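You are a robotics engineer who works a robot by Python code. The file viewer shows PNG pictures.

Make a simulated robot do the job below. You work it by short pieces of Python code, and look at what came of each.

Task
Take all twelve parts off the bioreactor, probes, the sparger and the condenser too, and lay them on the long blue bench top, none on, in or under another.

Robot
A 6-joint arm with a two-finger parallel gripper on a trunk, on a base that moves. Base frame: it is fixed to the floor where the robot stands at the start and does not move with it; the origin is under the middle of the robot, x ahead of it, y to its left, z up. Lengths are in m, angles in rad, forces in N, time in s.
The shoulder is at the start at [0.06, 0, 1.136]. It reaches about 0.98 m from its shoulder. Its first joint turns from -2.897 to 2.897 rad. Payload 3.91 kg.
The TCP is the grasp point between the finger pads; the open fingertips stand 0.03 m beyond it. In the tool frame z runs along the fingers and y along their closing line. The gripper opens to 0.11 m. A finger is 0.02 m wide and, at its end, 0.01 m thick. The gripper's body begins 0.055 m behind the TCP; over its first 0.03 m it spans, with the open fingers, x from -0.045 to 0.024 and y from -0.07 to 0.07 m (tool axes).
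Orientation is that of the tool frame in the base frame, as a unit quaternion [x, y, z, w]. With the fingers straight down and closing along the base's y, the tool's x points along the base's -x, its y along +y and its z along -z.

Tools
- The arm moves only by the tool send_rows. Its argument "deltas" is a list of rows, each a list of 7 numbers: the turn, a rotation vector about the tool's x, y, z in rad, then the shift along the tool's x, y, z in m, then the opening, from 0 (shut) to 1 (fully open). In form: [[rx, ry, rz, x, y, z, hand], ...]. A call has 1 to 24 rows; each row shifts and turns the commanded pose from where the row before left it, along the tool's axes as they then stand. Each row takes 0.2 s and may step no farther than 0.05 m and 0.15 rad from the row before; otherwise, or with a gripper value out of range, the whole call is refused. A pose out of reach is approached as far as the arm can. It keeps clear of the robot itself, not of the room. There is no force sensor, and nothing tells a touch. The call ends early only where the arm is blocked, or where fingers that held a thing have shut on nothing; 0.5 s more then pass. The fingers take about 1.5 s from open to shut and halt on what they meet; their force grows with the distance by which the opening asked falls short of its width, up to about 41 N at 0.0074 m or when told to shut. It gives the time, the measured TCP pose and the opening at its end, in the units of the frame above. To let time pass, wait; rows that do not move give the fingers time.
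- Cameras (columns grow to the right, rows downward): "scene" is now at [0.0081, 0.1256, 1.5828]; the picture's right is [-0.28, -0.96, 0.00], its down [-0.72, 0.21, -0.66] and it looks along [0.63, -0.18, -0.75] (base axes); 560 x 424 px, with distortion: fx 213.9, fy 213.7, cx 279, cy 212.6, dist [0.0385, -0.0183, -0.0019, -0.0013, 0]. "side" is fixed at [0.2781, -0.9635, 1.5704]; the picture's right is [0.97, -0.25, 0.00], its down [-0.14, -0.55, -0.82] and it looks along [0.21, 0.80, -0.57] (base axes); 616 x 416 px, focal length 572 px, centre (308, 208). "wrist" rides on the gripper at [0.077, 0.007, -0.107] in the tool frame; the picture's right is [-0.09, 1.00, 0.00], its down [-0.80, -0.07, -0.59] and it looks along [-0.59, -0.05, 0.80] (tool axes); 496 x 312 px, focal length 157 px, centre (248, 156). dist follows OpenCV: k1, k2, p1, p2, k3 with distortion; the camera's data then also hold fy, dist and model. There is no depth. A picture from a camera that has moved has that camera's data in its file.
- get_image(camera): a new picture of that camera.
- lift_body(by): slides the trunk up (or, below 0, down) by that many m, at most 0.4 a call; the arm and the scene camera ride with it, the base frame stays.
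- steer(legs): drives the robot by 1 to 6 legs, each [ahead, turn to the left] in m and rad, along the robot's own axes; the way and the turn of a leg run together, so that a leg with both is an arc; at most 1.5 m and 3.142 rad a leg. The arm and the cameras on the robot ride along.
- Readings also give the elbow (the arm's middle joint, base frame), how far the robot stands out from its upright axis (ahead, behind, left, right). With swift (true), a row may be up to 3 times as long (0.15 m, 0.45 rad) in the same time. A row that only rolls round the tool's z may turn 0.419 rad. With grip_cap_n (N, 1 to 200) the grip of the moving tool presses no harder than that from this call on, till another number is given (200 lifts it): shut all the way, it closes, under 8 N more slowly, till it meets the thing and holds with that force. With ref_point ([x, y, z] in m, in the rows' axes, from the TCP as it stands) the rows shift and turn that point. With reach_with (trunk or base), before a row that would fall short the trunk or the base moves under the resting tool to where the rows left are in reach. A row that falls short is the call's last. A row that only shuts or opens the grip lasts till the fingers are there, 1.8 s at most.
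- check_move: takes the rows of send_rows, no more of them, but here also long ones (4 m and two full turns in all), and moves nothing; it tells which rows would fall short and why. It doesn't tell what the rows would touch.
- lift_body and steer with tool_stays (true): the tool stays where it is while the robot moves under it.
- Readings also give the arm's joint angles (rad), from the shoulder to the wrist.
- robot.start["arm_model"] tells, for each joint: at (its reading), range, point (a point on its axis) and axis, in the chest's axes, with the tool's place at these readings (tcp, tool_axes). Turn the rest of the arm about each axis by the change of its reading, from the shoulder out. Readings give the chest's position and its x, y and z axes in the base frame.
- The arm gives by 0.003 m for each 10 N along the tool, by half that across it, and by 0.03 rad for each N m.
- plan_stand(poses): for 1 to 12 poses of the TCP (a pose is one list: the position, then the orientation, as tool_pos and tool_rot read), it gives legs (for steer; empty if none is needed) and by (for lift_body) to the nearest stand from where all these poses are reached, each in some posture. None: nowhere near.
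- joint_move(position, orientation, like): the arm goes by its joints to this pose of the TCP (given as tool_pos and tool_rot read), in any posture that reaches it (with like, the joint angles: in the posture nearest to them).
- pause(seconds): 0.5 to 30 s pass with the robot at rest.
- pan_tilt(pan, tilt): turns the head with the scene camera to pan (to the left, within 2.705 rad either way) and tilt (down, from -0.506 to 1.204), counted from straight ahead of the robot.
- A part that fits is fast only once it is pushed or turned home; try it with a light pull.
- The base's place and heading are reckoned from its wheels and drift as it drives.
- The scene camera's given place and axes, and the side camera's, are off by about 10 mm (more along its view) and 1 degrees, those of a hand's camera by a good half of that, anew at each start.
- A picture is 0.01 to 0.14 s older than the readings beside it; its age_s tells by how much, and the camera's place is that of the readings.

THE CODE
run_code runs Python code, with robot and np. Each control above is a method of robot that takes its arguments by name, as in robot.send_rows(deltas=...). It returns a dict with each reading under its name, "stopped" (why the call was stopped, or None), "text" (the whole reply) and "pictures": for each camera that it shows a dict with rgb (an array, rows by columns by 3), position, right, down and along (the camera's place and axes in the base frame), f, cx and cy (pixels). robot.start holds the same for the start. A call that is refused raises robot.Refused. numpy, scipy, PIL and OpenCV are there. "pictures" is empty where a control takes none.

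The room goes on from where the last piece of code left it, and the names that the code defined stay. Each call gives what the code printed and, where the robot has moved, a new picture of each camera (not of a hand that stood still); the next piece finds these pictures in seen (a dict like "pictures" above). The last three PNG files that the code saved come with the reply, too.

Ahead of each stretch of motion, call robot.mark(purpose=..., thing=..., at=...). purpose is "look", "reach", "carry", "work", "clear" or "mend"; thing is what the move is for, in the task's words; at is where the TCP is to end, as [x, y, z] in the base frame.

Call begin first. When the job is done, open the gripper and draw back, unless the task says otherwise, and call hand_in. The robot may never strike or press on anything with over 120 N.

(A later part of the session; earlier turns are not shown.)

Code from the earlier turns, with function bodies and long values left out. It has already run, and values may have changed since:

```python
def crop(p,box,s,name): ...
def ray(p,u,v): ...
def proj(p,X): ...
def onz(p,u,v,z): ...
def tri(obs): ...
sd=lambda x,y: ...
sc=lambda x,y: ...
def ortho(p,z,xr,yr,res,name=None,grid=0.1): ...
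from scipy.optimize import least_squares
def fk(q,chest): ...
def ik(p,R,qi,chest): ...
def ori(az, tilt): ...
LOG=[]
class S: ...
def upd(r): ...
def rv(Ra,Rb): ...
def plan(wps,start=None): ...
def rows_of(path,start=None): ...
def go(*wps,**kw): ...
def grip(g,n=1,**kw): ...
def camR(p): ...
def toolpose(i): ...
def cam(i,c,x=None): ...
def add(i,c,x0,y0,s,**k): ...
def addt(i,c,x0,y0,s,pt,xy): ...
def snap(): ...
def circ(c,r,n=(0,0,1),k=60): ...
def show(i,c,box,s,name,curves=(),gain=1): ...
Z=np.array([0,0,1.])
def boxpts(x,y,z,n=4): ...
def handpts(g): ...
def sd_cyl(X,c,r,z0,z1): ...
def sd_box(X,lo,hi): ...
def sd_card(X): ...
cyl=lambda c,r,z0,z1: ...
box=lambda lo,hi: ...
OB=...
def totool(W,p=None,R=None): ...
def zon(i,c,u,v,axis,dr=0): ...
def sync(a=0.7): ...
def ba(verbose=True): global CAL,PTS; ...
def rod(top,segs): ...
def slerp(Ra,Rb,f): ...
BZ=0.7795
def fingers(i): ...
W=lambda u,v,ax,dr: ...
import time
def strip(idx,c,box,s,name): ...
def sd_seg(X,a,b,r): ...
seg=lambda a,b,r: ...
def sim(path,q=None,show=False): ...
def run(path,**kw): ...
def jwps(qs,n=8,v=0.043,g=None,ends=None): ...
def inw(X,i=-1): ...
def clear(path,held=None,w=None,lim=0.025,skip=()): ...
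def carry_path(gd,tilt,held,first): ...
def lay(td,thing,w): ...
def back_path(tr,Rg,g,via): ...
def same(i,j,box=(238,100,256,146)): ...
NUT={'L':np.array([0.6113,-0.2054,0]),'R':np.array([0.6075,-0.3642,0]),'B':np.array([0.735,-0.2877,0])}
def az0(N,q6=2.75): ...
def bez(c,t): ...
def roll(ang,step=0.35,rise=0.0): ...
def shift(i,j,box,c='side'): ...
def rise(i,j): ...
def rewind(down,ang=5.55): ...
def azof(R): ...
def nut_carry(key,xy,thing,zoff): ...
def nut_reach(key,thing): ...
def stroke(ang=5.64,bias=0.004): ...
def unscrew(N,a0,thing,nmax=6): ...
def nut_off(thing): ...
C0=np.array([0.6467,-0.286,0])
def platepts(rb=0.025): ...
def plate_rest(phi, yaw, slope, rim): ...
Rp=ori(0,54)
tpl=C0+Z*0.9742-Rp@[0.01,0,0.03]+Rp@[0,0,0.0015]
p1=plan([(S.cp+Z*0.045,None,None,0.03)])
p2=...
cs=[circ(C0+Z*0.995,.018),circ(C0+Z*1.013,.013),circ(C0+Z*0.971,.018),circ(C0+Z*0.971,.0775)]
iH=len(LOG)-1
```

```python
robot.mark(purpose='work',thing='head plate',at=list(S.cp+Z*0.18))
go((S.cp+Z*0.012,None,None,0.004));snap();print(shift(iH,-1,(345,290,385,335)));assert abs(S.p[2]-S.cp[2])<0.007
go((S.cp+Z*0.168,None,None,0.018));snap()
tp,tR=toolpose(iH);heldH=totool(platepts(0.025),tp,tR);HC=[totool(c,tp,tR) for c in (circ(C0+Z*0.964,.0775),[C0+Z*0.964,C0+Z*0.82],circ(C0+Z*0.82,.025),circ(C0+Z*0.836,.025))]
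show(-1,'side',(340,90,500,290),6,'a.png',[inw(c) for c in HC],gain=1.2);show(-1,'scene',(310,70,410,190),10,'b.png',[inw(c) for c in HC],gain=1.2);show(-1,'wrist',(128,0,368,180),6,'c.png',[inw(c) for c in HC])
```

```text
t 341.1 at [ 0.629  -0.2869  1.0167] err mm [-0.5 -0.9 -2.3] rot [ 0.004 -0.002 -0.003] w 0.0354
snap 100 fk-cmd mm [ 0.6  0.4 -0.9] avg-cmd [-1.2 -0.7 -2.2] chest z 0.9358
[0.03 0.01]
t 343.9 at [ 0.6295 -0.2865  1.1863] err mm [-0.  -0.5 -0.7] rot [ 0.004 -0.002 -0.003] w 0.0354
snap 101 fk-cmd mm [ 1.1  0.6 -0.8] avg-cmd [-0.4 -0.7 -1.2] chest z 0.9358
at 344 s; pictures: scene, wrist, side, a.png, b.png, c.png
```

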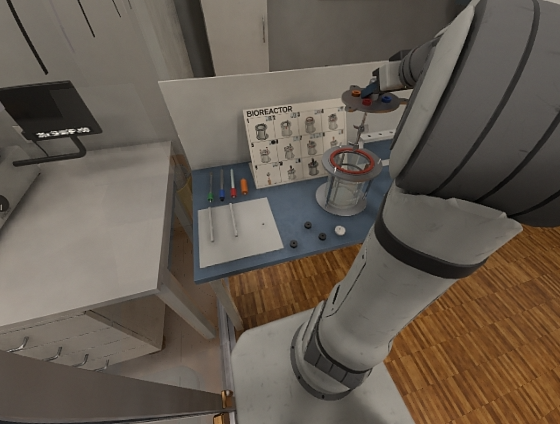

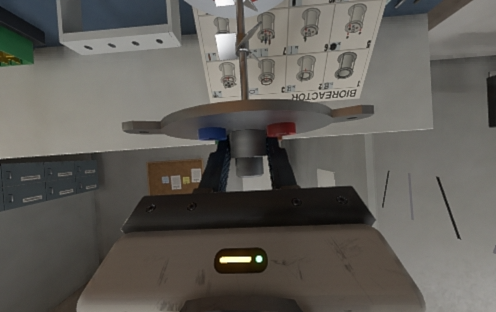

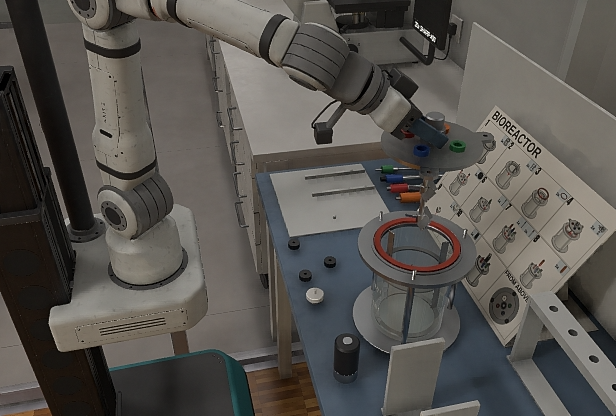

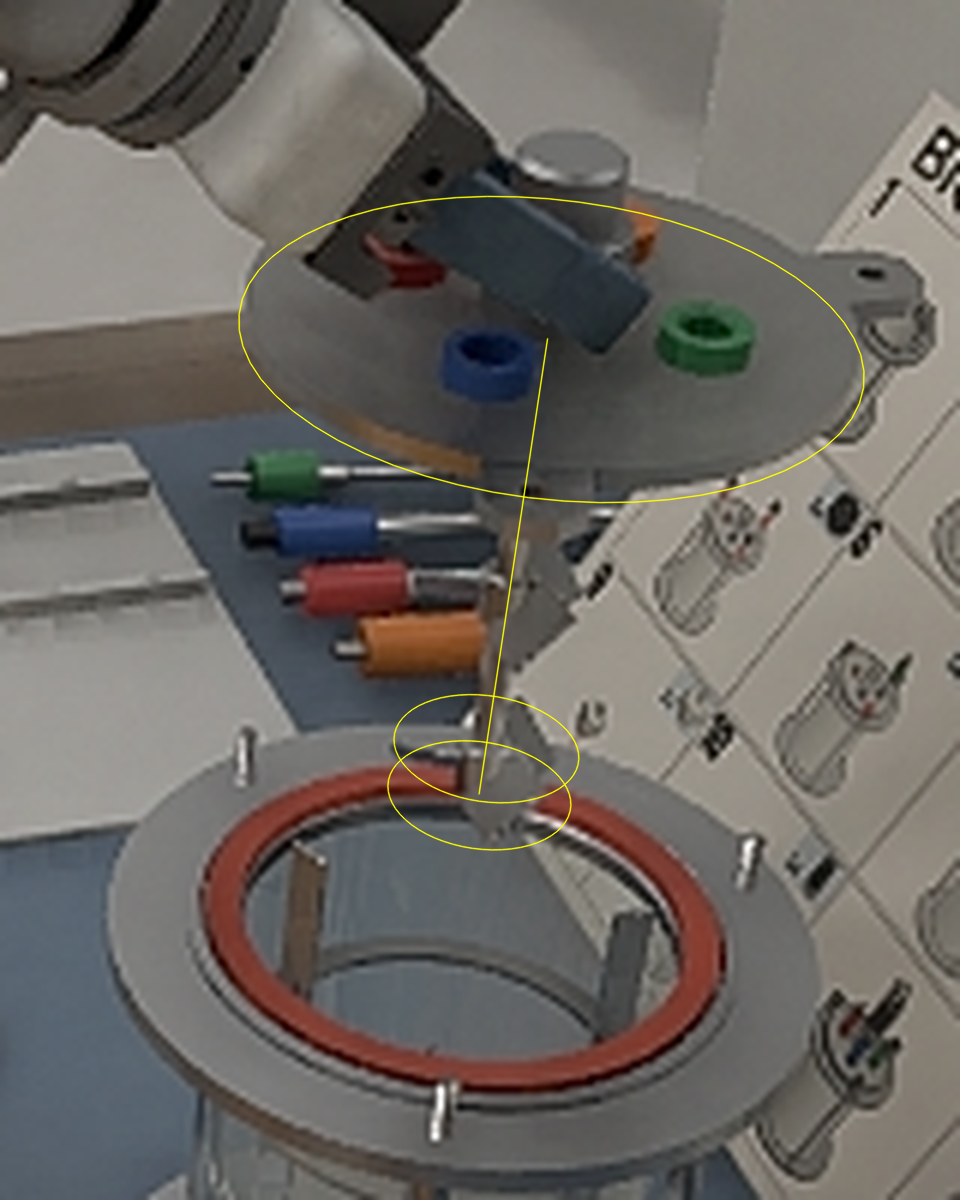

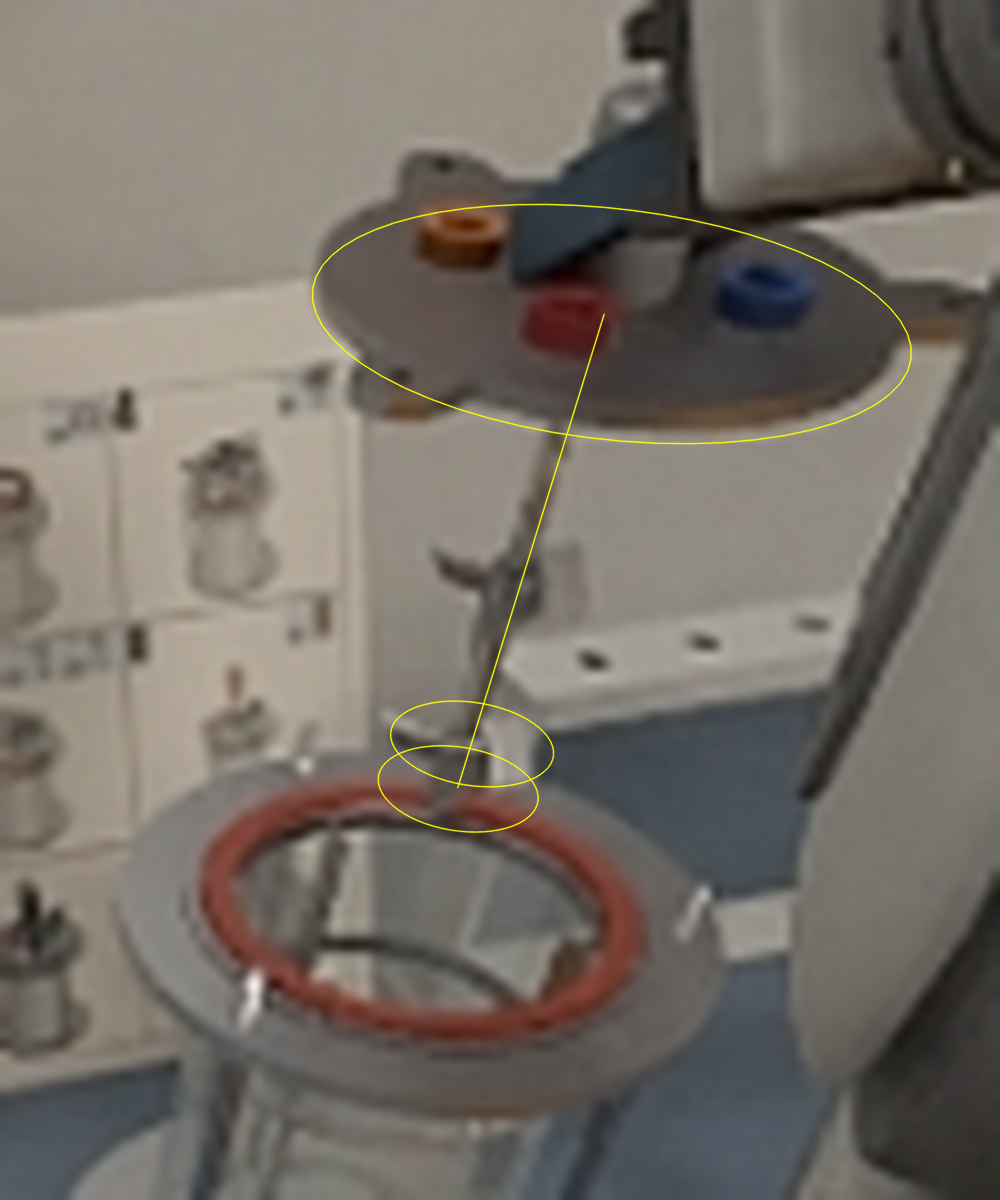

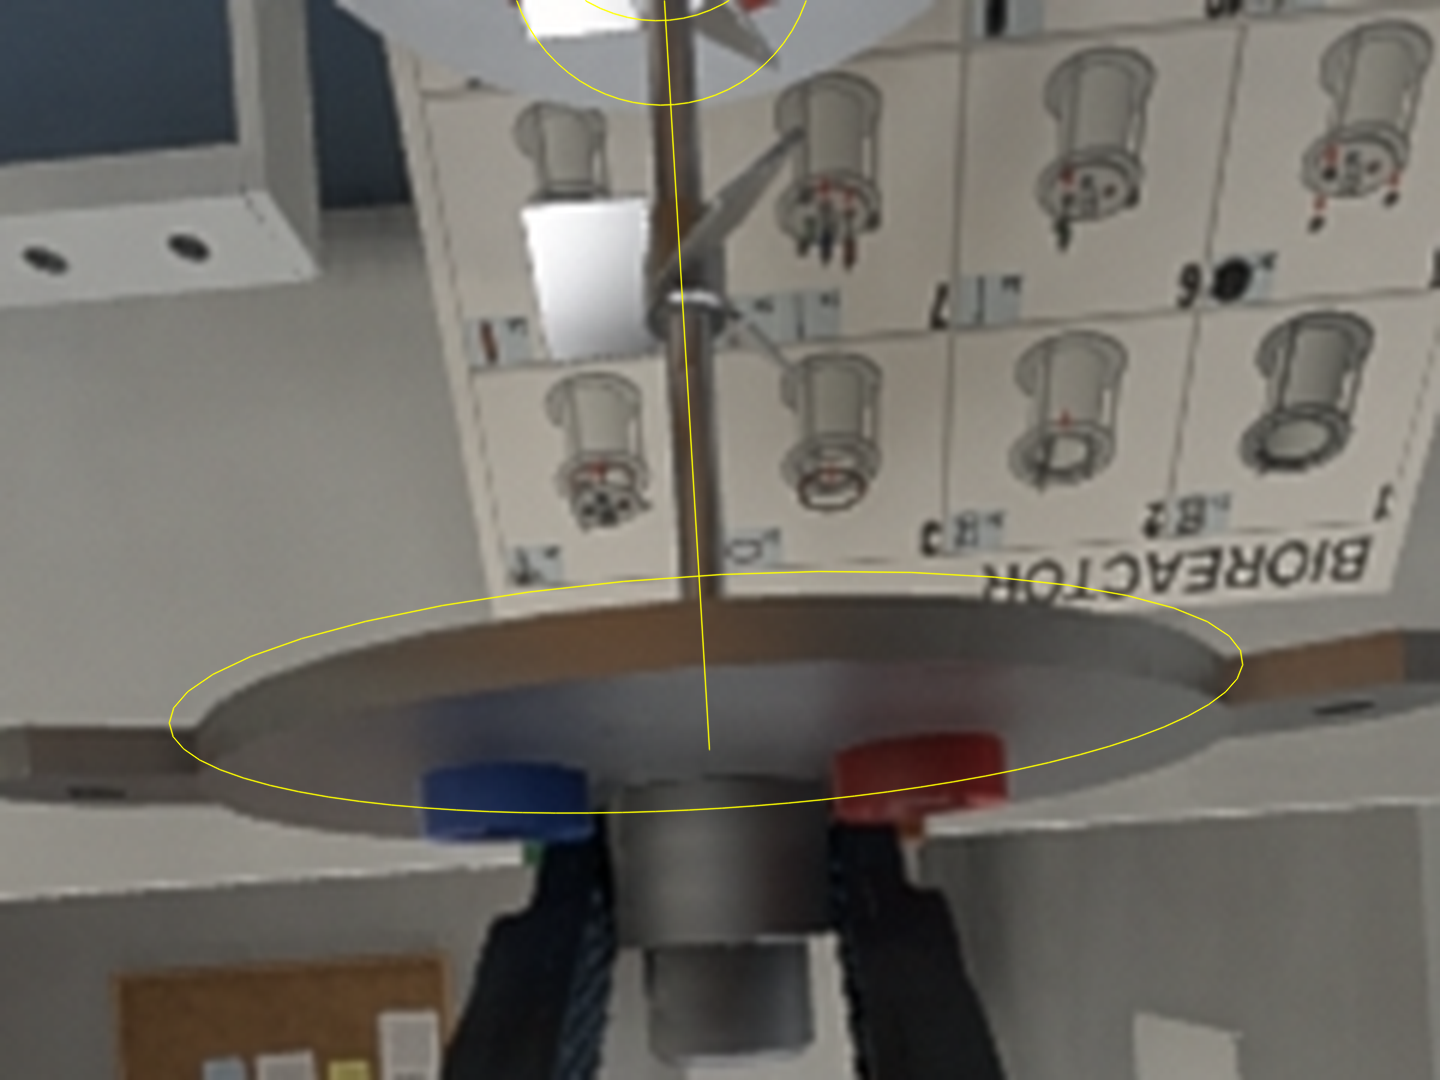

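```python
def blade(beta,k,r,t,z):
    a=beta+k*2*np.pi/3;return C0+r*np.array([np.cos(a),np.sin(a),0])+t*np.array([-np.sin(a),np.cos(a),0])+Z*z
pw=cam(iH,'wrist')
def f(x):
    b,r,t,h,z1,z2=x
    L=[(blade(b,1,r,-t,z1-h),(524,209)),(blade(b,1,r,t,z1+h),(553,360)),(blade(b,0,r,t,z1+h),(652,285)),(blade(b,0,r,-t,z1-h),(802,127)),(blade(b,2,r,t,z1+h),(797,368)),(blade(b,1,r,t,z2+h),(530,40)),(blade(b,2,r,t,z2+h),(778,67))]
    return np.concatenate([(proj(pw,X)[0]-[128,0])*6-uv for X,uv in L])
s=least_squares(f,[2.8,.024,.008,.008,.885,.828]);print(s.x,np.degrees(s.x[0]),s.fun.round());b,r,t_,h,z1,z2=s.x
tips=np.array([blade(b,k,r,-t_,z2-h) for k in range(3)]);tips2=np.array([blade(b,k,r,t_,z2+h) for k in range(3)]);print(np.degrees(np.arctan2(*(tips-C0)[:,1::-1].T)),np.degrees(np.arctan2(*(tips2-C0)[:,1::-1].T)),np.hypot(r,t_))
BL=[np.array([blade(b,k,rr,sg*t_,zz+sg*h) for rr,sg in ((.006,-1),(r,-1),(r,1),(.006,1))]) for k in range(3) for zz in (z1,z2)]
show(-1,'side',(390,160,460,240),13,'a.png',[inw(totool(c,tp,tR)) for c in BL],gain=1.2)
show(-1,'side',(355,200,485,300),11,'b.png',gain=1.2)
```

```text
[2.6547 0.022  0.0085 0.0102 0.8874 0.8282] 152.10496856415142 [  8.  -7.  15.  31.  37. -41. -15.   7.   0.  18.  17.  13.  -0. -14.]
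[ 130.898 -109.102   10.898] [173.3119 -66.6881  53.3119] 0.023596412856518343
at 344 s; pictures: a.png, b.png
```

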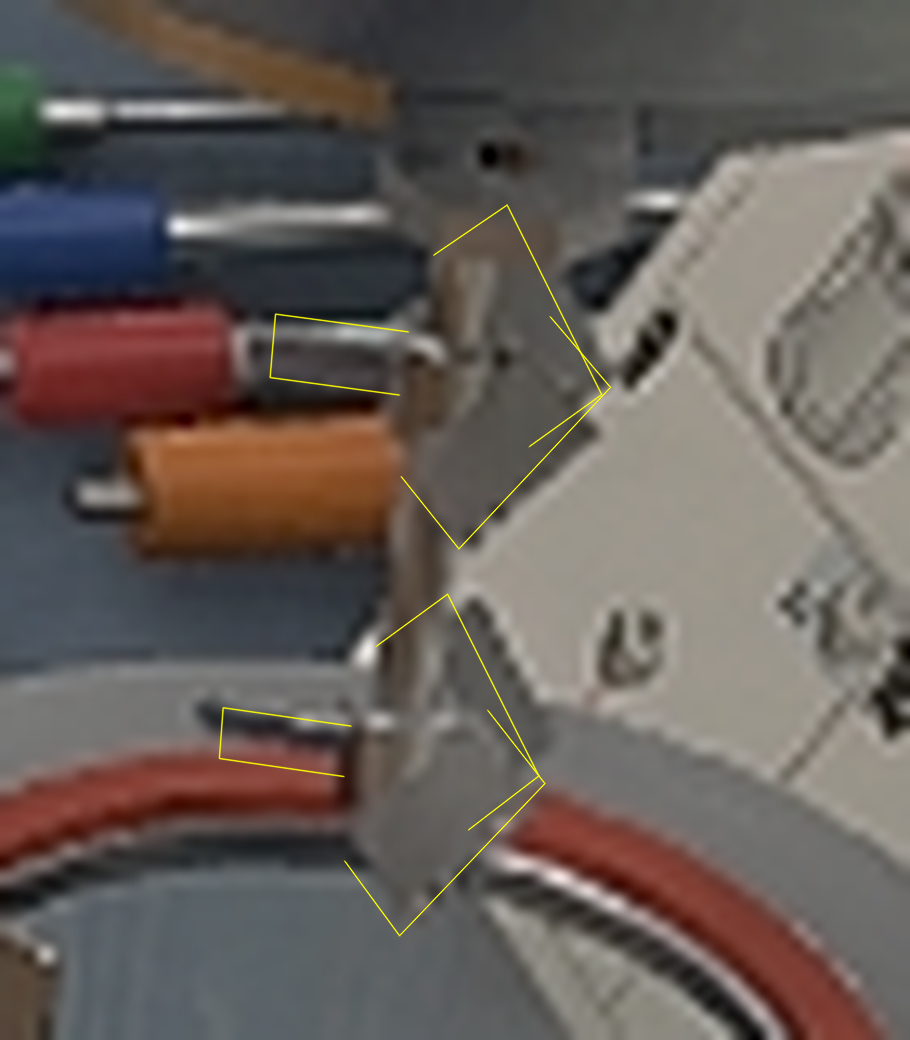

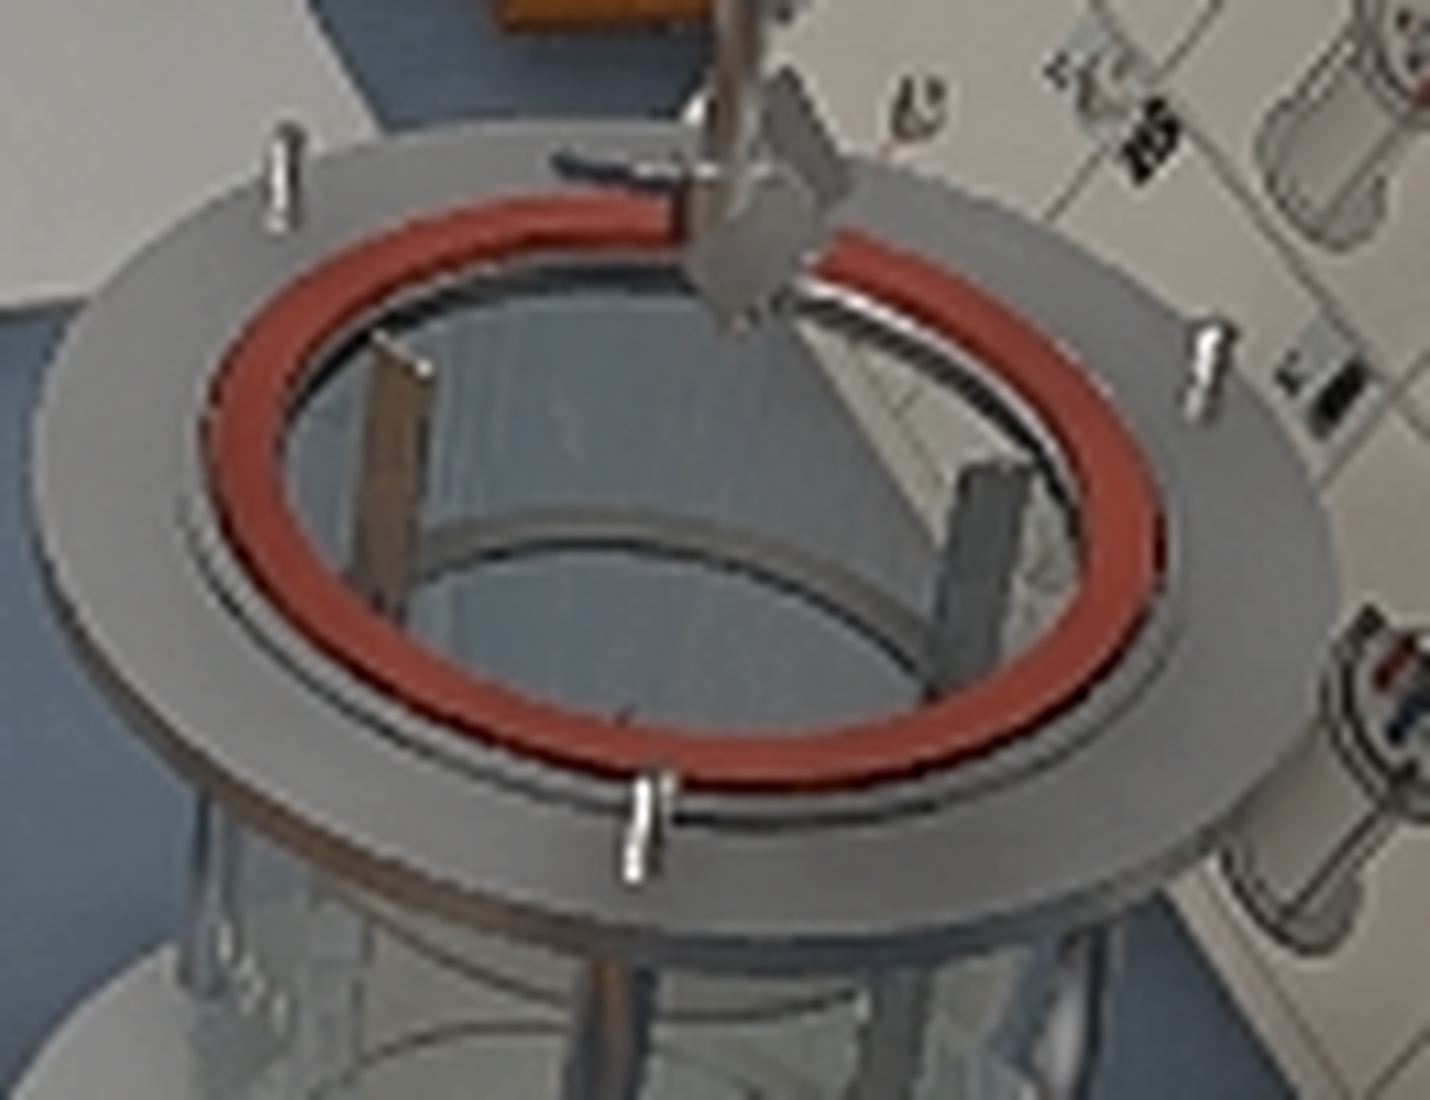

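```python
b=np.radians(150);r=0.023;t_=0.0085;h=0.0085
BL=[np.array([blade(b,k,rr,sg*t_,zz+sg*h) for rr,sg in ((.006,-1),(r,-1),(r,0),(r,1),(.006,1))]) for k in range(3) for zz in (0.886,0.828)]
PP=np.concatenate([circ(C0+Z*z,.0755,k=121) for z in (0.9655,0.9715)]+[circ(N+Z*z,.013,k=17) for N in NUT.values() for z in (0.9655,0.9715)]+BL+[rod(C0,[(0.82,0.964,.004)])])
heldH=totool(PP,tp,tR);tH,RH=tp.copy(),tR.copy()
for n in ('plate','boss','boss2','cR','cB','cG','cO'): OB.pop(n,None)
OB['flange']=cyl(C0,.102,.945,.966)
def plate_rest(phi,yaw,slope,rim):
    e=np.array([np.cos(np.radians(phi)),np.sin(np.radians(phi)),0]);A=np.stack([e,np.cross(Z,e),Z],1)
    h=np.array([np.cos(np.radians(yaw)),np.sin(np.radians(yaw)),0]);a=np.radians(slope);s=np.cos(a)*h+np.sin(a)*Z;d=np.sin(a)*h-np.cos(a)*Z
    M=np.stack([d,np.cross(s,d),s],1)@A.T;bb=np.array(rim)-M@(C0+Z*0.9655+0.0755*e);return M@tH+bb,M@RH
res=[];HP=np.concatenate(list(handpts(0.05).values()))
for rx in (0.735,0.745,0.755,0.765):
  for ry in (-0.08,-0.09,-0.1,-0.11):
    for yaw in (-10,0,8,16,24):
        p,R=plate_rest(67,yaw,22,(rx,ry,BZ));W=p+heldH@R.T;H=p+HP@R.T
        d={n:min(OB[n](W).min(),OB[n](H).min()) for n in ('card','mat','foot','flange','placedR','postL')};res.append((min(d.values()),rx,ry,yaw,{k:round(v*1000) for k,v in d.items()}))
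for x in sorted(res,key=lambda x:-x[0])[:6]: print(x)
```

```text
(np.float64(0.02616581195821997), 0.745, -0.1, 16, {'card': 30, 'mat': 27, 'foot': 29, 'flange': 57, 'placedR': 26, 'postL': 39})
(np.float64(0.024112383530562668), 0.735, -0.11, 16, {'card': 39, 'mat': 37, 'foot': 24, 'flange': 47, 'placedR': 24, 'postL': 34})
(np.float64(0.021211120720074108), 0.755, -0.1, 16, {'card': 21, 'mat': 27, 'foot': 26, 'flange': 60, 'placedR': 35, 'postL': 37})
(np.float64(0.019985898237517064), 0.735, -0.09, 24, {'card': 43, 'mat': 21, 'foot': 20, 'flange': 60, 'placedR': 29, 'postL': 29})
(np.float64(0.01993132702385099), 0.745, -0.11, 16, {'card': 30, 'mat': 37, 'foot': 20, 'flange': 50, 'placedR': 31, 'postL': 29})
(np.float64(0.018693061333926356), 0.745, -0.1, 8, {'card': 19, 'mat': 25, 'foot': 41, 'flange': 58, 'placedR': 19, 'postL': 61})
at 344 s; pictures: none, as the robot has not moved
```

```python
sync(0.5);pF,RF=plate_rest(67,15,22,(0.742,-0.102,BZ));print(pF)
A=S.cp.copy();RA=S.cR.copy();E=pF+Z*0.02
ctrl=[A,A+[0.01,0.13,0.03],pF+[-0.02,0.06,0.27],pF+[0,0.025,0.1],E]
ss=lambda u:(lambda x:x*x*(3-2*x))(np.clip(u,0,1))
w=[(bez(ctrl,u),slerp(RA,RF,0.5*ss(u/0.85)+0.5*min(1,u/0.85)),None,0.032,0.05) for u in np.linspace(0,1,15)[1:]]
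p3=plan(w);sim(p3);clear(p3,heldH,0.036,lim=0.05)
```

```text
[ 0.7379 -0.0868  0.8671]
rows 20 ik err 0.0000 maxstep [0.13 0.09 0.04 0.31 0.1  0.32] min [-0.17 -0.12  1.5  -0.92  0.66 -1.19] max [0.78 0.75 1.82 0.86 1.56 0.89] end [-0.14  0.75  1.52 -0.92  1.49  0.89]
near: held-flange 11mm@7, held-bench 20mm@19, held-postL 22mm@6, held-placedR 24mm@19, held-foot 35mm@19, held-mat 38mm@19, body-card 41mm@19, held-vessel 45mm@6
at 344 s; pictures: none, as the robot has not moved
```

```python
ctrl=[A,A+[0.01,0.15,0.06],pF+[-0.01,0.08,0.31],pF+[0,0.03,0.11],E]
w=[(bez(ctrl,u),slerp(RA,RF,0.5*ss(u/0.85)+0.5*min(1,u/0.85)),None,0.029,0.05) for u in np.linspace(0,1,15)[1:]]
p3=plan(w);sim(p3);clear(p3,heldH,0.036,lim=0.05);assert S.clr>0.019
robot.mark(purpose='carry',thing='head plate',at=list(pF));run(p3);snap()
HC=[totool(c,tH,RH) for c in [circ(C0+Z*0.9655,.0755),[C0+Z*0.964,C0+Z*0.82]]+BL]
print('in hand px',shift(101,-1,(195,112,300,145),'wrist'))
show(-1,'side',(300,150,480,300),7,'a.png',[inw(c) for c in HC],gain=1.2);show(-1,'scene',(250,130,380,260),8,'b.png',gain=1.2);show(-1,'wrist',(98,0,398,190),5,'c.png',[inw(c) for c in HC])
```

```text
rows 23 ik err 0.0000 maxstep [0.12 0.08 0.03 0.26 0.09 0.28] min [-0.18 -0.13  1.49 -0.92  0.7  -1.19] max [0.78 0.75 1.79 0.86 1.57 0.89] end [-0.14  0.75  1.52 -0.92  1.49  0.89]
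near: held-bench 20mm@22, held-placedR 24mm@22, held-foot 35mm@22, held-flange 38mm@9, held-mat 38mm@22, held-postL 41mm@22, body-card 41mm@22
t 348.8 at [ 0.739  -0.086   0.8828] err mm [ 1.1  0.8 -4.3] rot [ 0.003 -0.004  0.004] w 0.0356
snap 102 fk-cmd mm [ 1.6  1.5 -2. ] avg-cmd [ 0.8  1.4 -4.1] chest z 0.9358
in hand px [2.26 1.86]
at 349 s; pictures: scene, wrist, side, a.png, b.png, c.png
```

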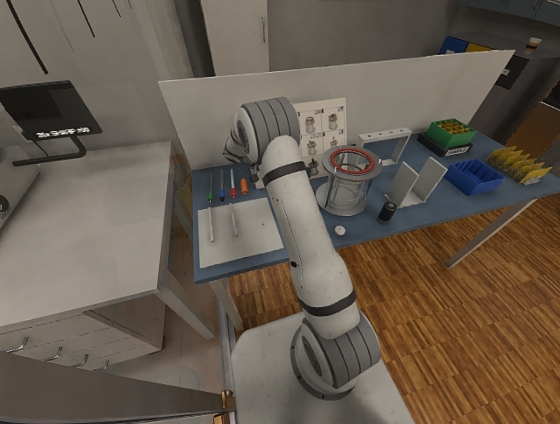

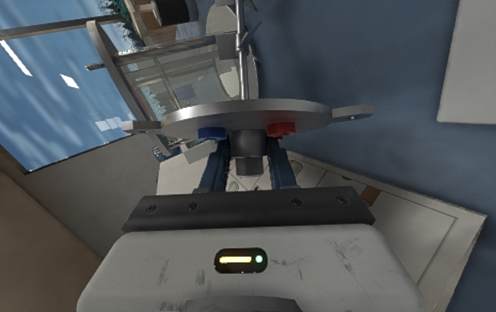

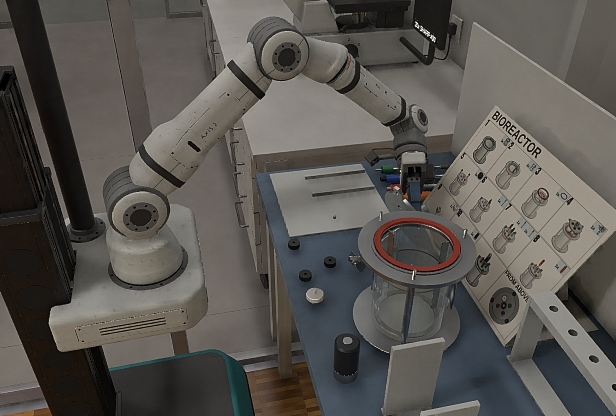

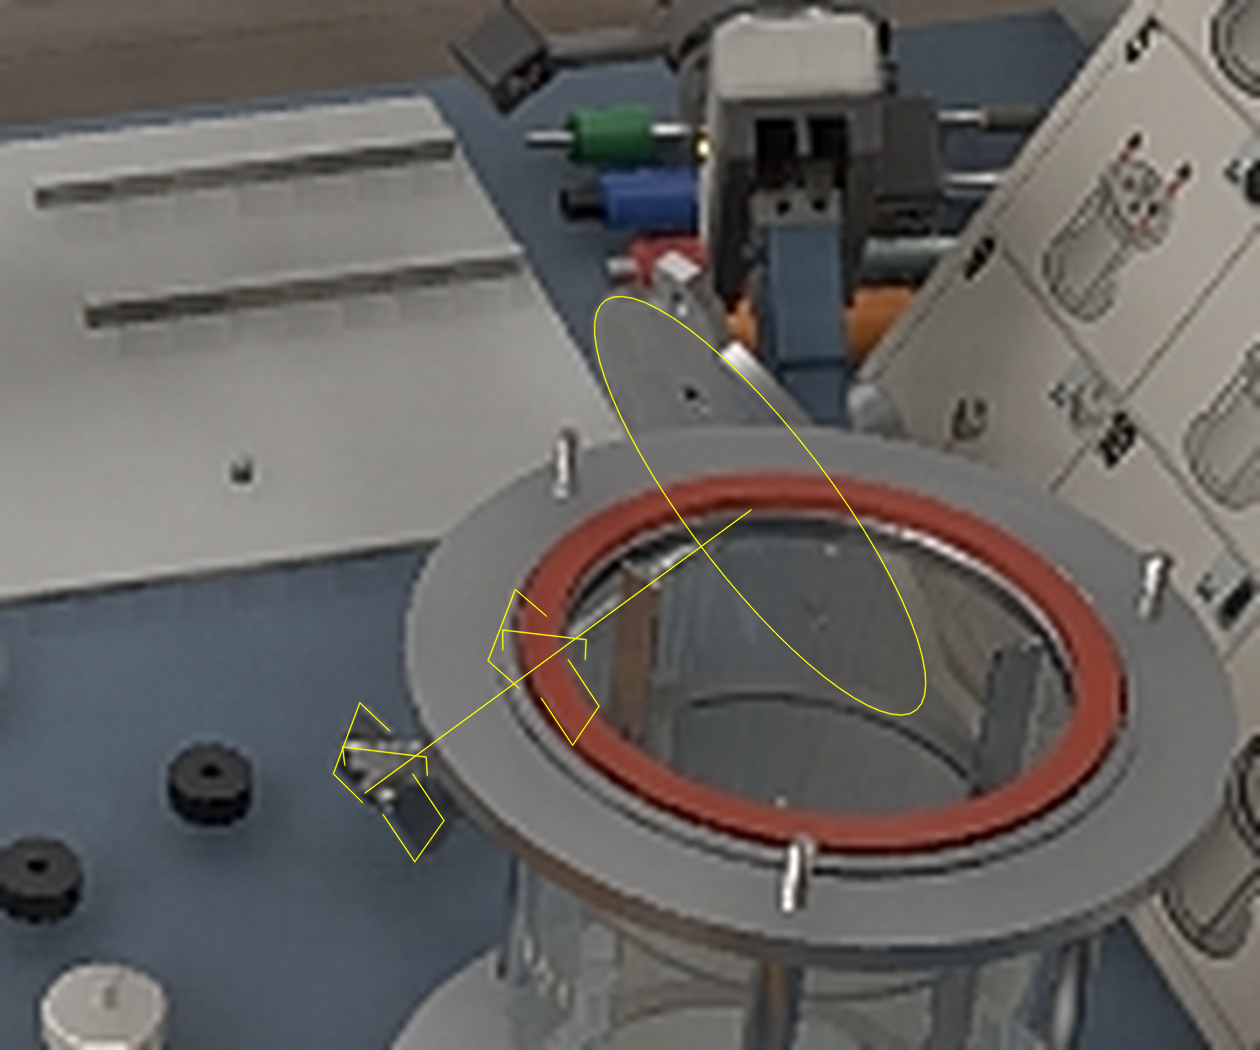

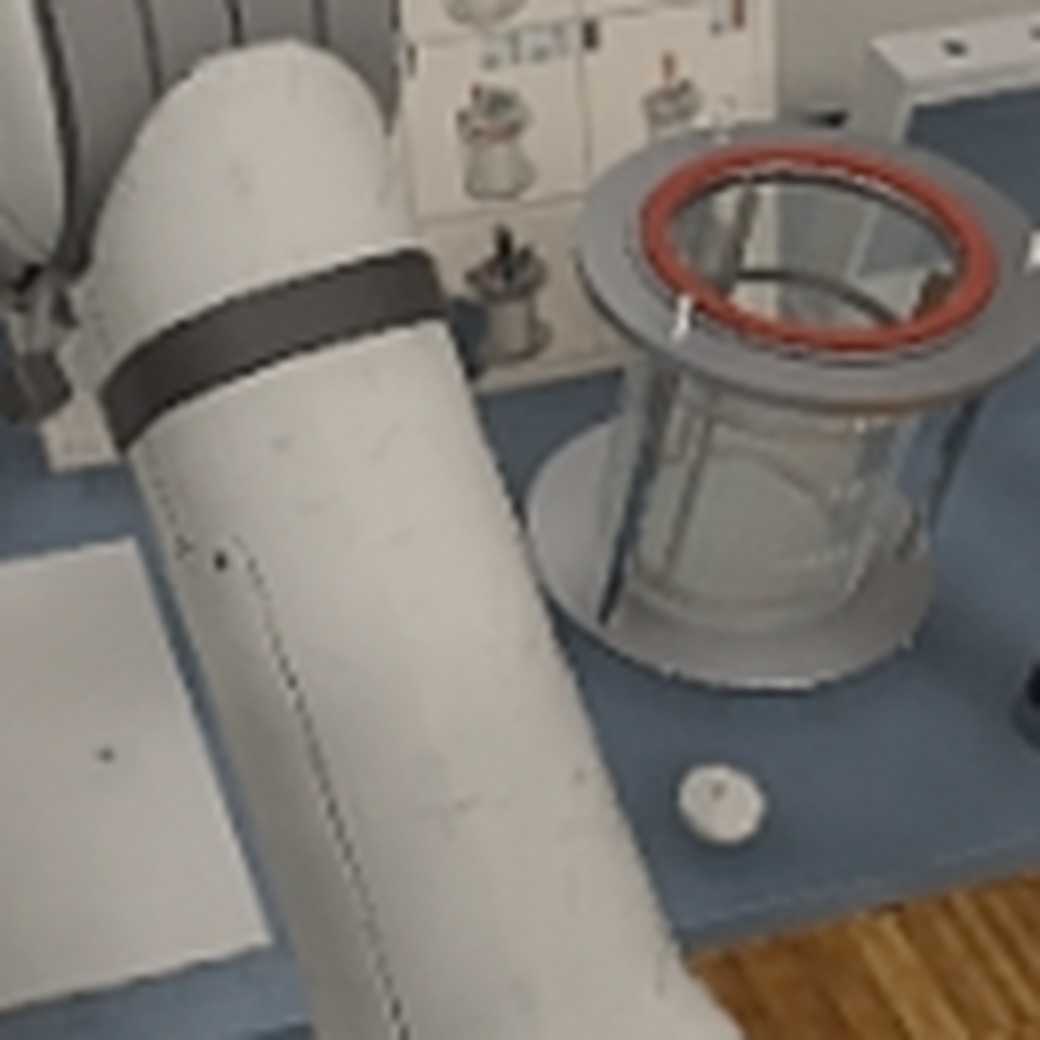

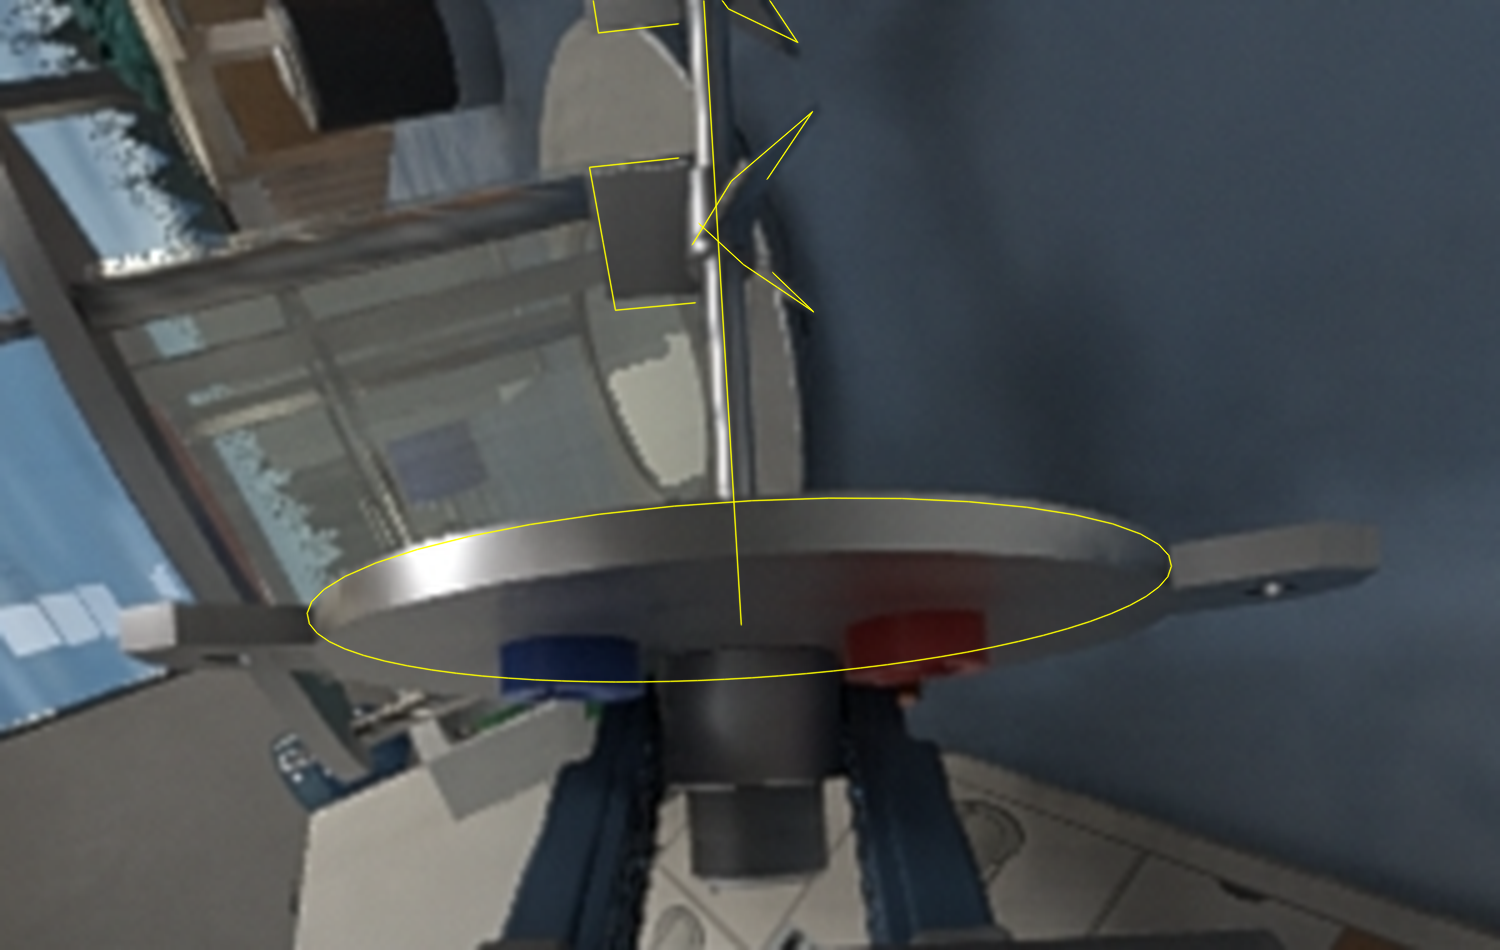

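```python
go((S.cp-Z*0.019,None,None,0.004));snap()
W=inw(heldH);print('lowest: rim',W[:242,2].min(),'lugs',W[242:344,2].min(),'blades',W[344:374,2].min(),'hand moved',rise(-2,-1))
strip([-2,-1],'wrist',(108,0,398,190),2.9,'a.png');strip([-2,-1],'side',(320,170,440,290),6,'b.png')
```

```text
t 350.3 at [ 0.7389 -0.0855  0.8687] err mm [1.  1.3 0.6] rot [-0.01   0.004  0.005] w 0.0356
snap 103 fk-cmd mm [2.  2.1 1.3] avg-cmd [0.5 1.1 1.1] chest z 0.9359
lowest: rim 0.7817661231613194 lugs 0.7836415878560921 blades 0.7823959517695019 hand moved -16.62
at 350 s; pictures: scene, wrist, side, a.png, b.png
```

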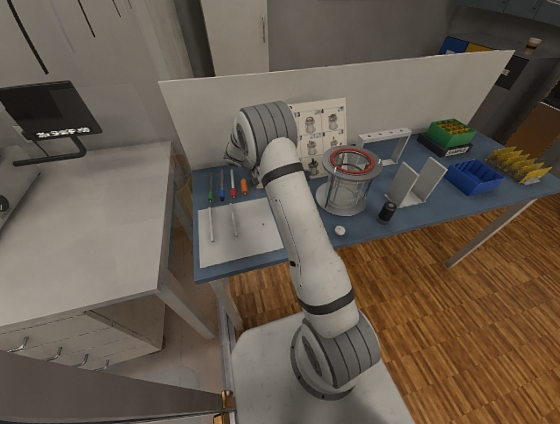

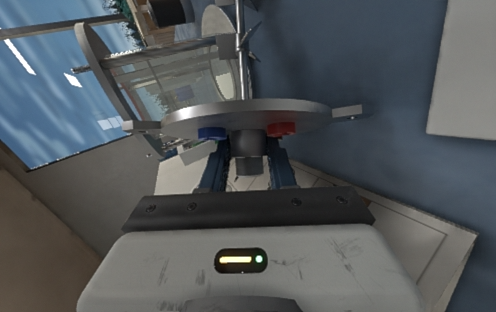

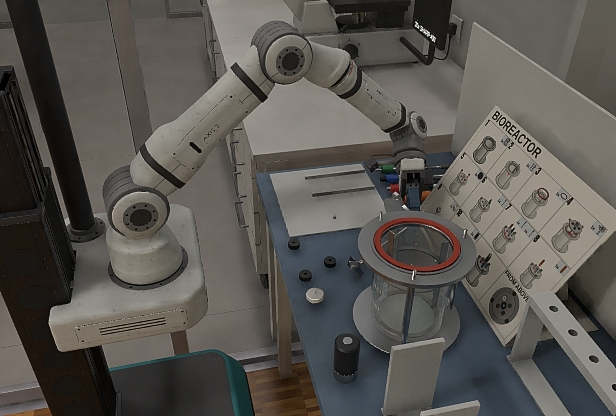

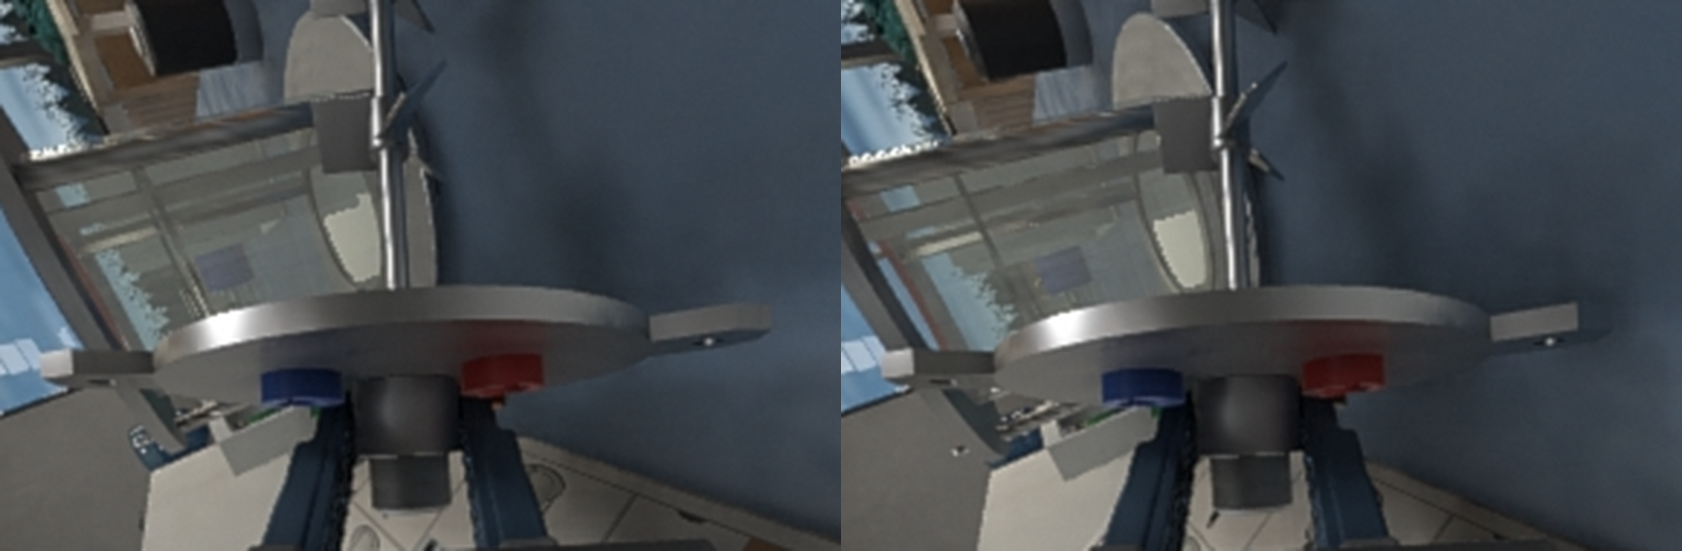

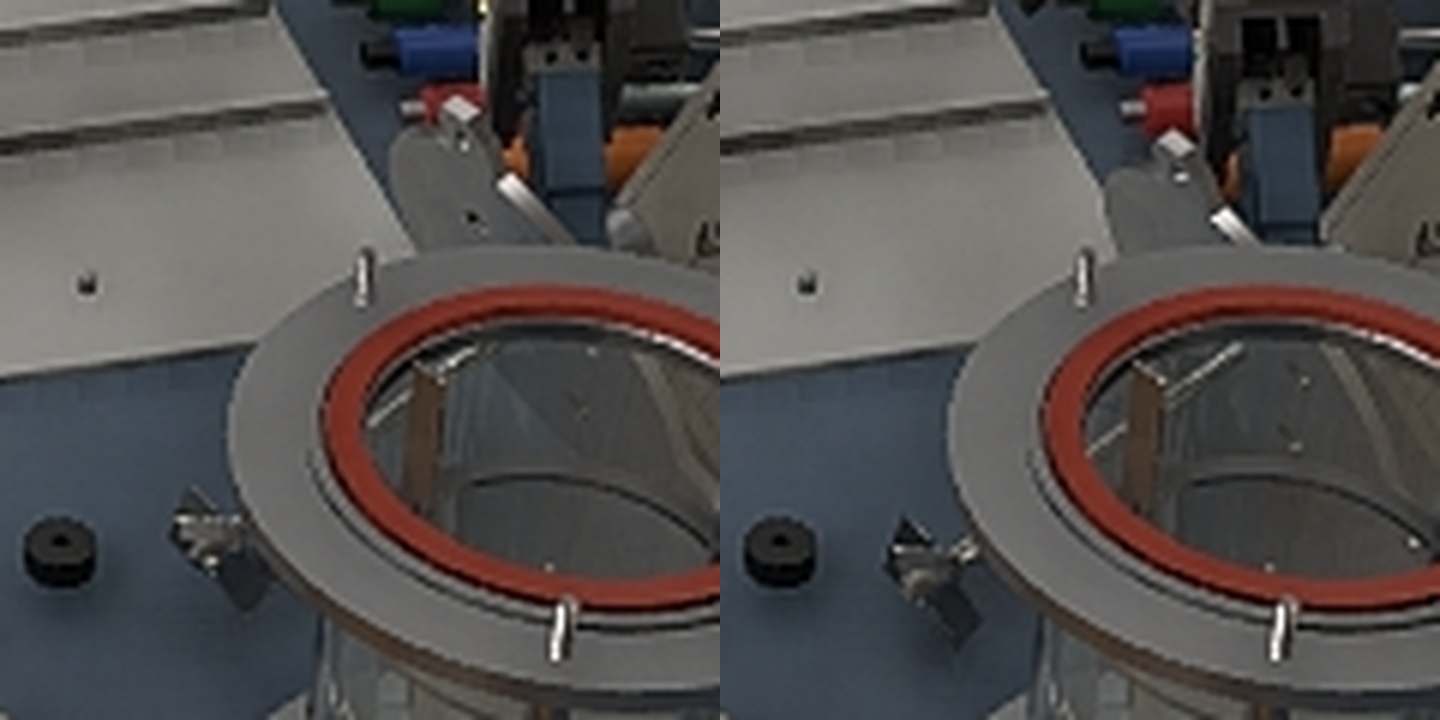

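```python
robot.mark(purpose='clear',thing='head plate',at=list(S.cp))
run([(S.cp,S.cR,g) for g in (0.034,0.037,0.04,0.04)]);snap()
run([(S.cp,S.cR,g) for g in (0.044,0.05)]);snap();time.sleep(1.5);snap()
strip([-4,-3],'wrist',(108,0,398,190),2.9,'a.png');strip([-2,-1],'wrist',(108,0,398,190),2.9,'b.png');strip([-4,-1],'side',(320,170,440,290),6,'c.png')
```

```text
t 351.6 at [ 0.7376 -0.0854  0.8667] err mm [-0.3  1.4 -1.4] rot [0.003 0.001 0.004] w 0.0404
snap 104 fk-cmd mm [ 1.6  1.5 -1. ] avg-cmd [-0.5  1.3 -0.4] chest z 0.9358
t 352.4 at [ 0.738  -0.0853  0.8667] err mm [ 0.1  1.5 -1.4] rot [ 0.003 -0.001  0.   ] w 0.05
snap 105 fk-cmd mm [ 2.1  1.7 -1. ] avg-cmd [ 0.5  0.7 -0.9] chest z 0.9358
snap 106 fk-cmd mm [ 2.1  1.7 -1. ] avg-cmd [ 0.5  0.7 -0.9] chest z 0.9358
at 352 s; pictures: scene, wrist, side, a.png, b.png, c.png
```

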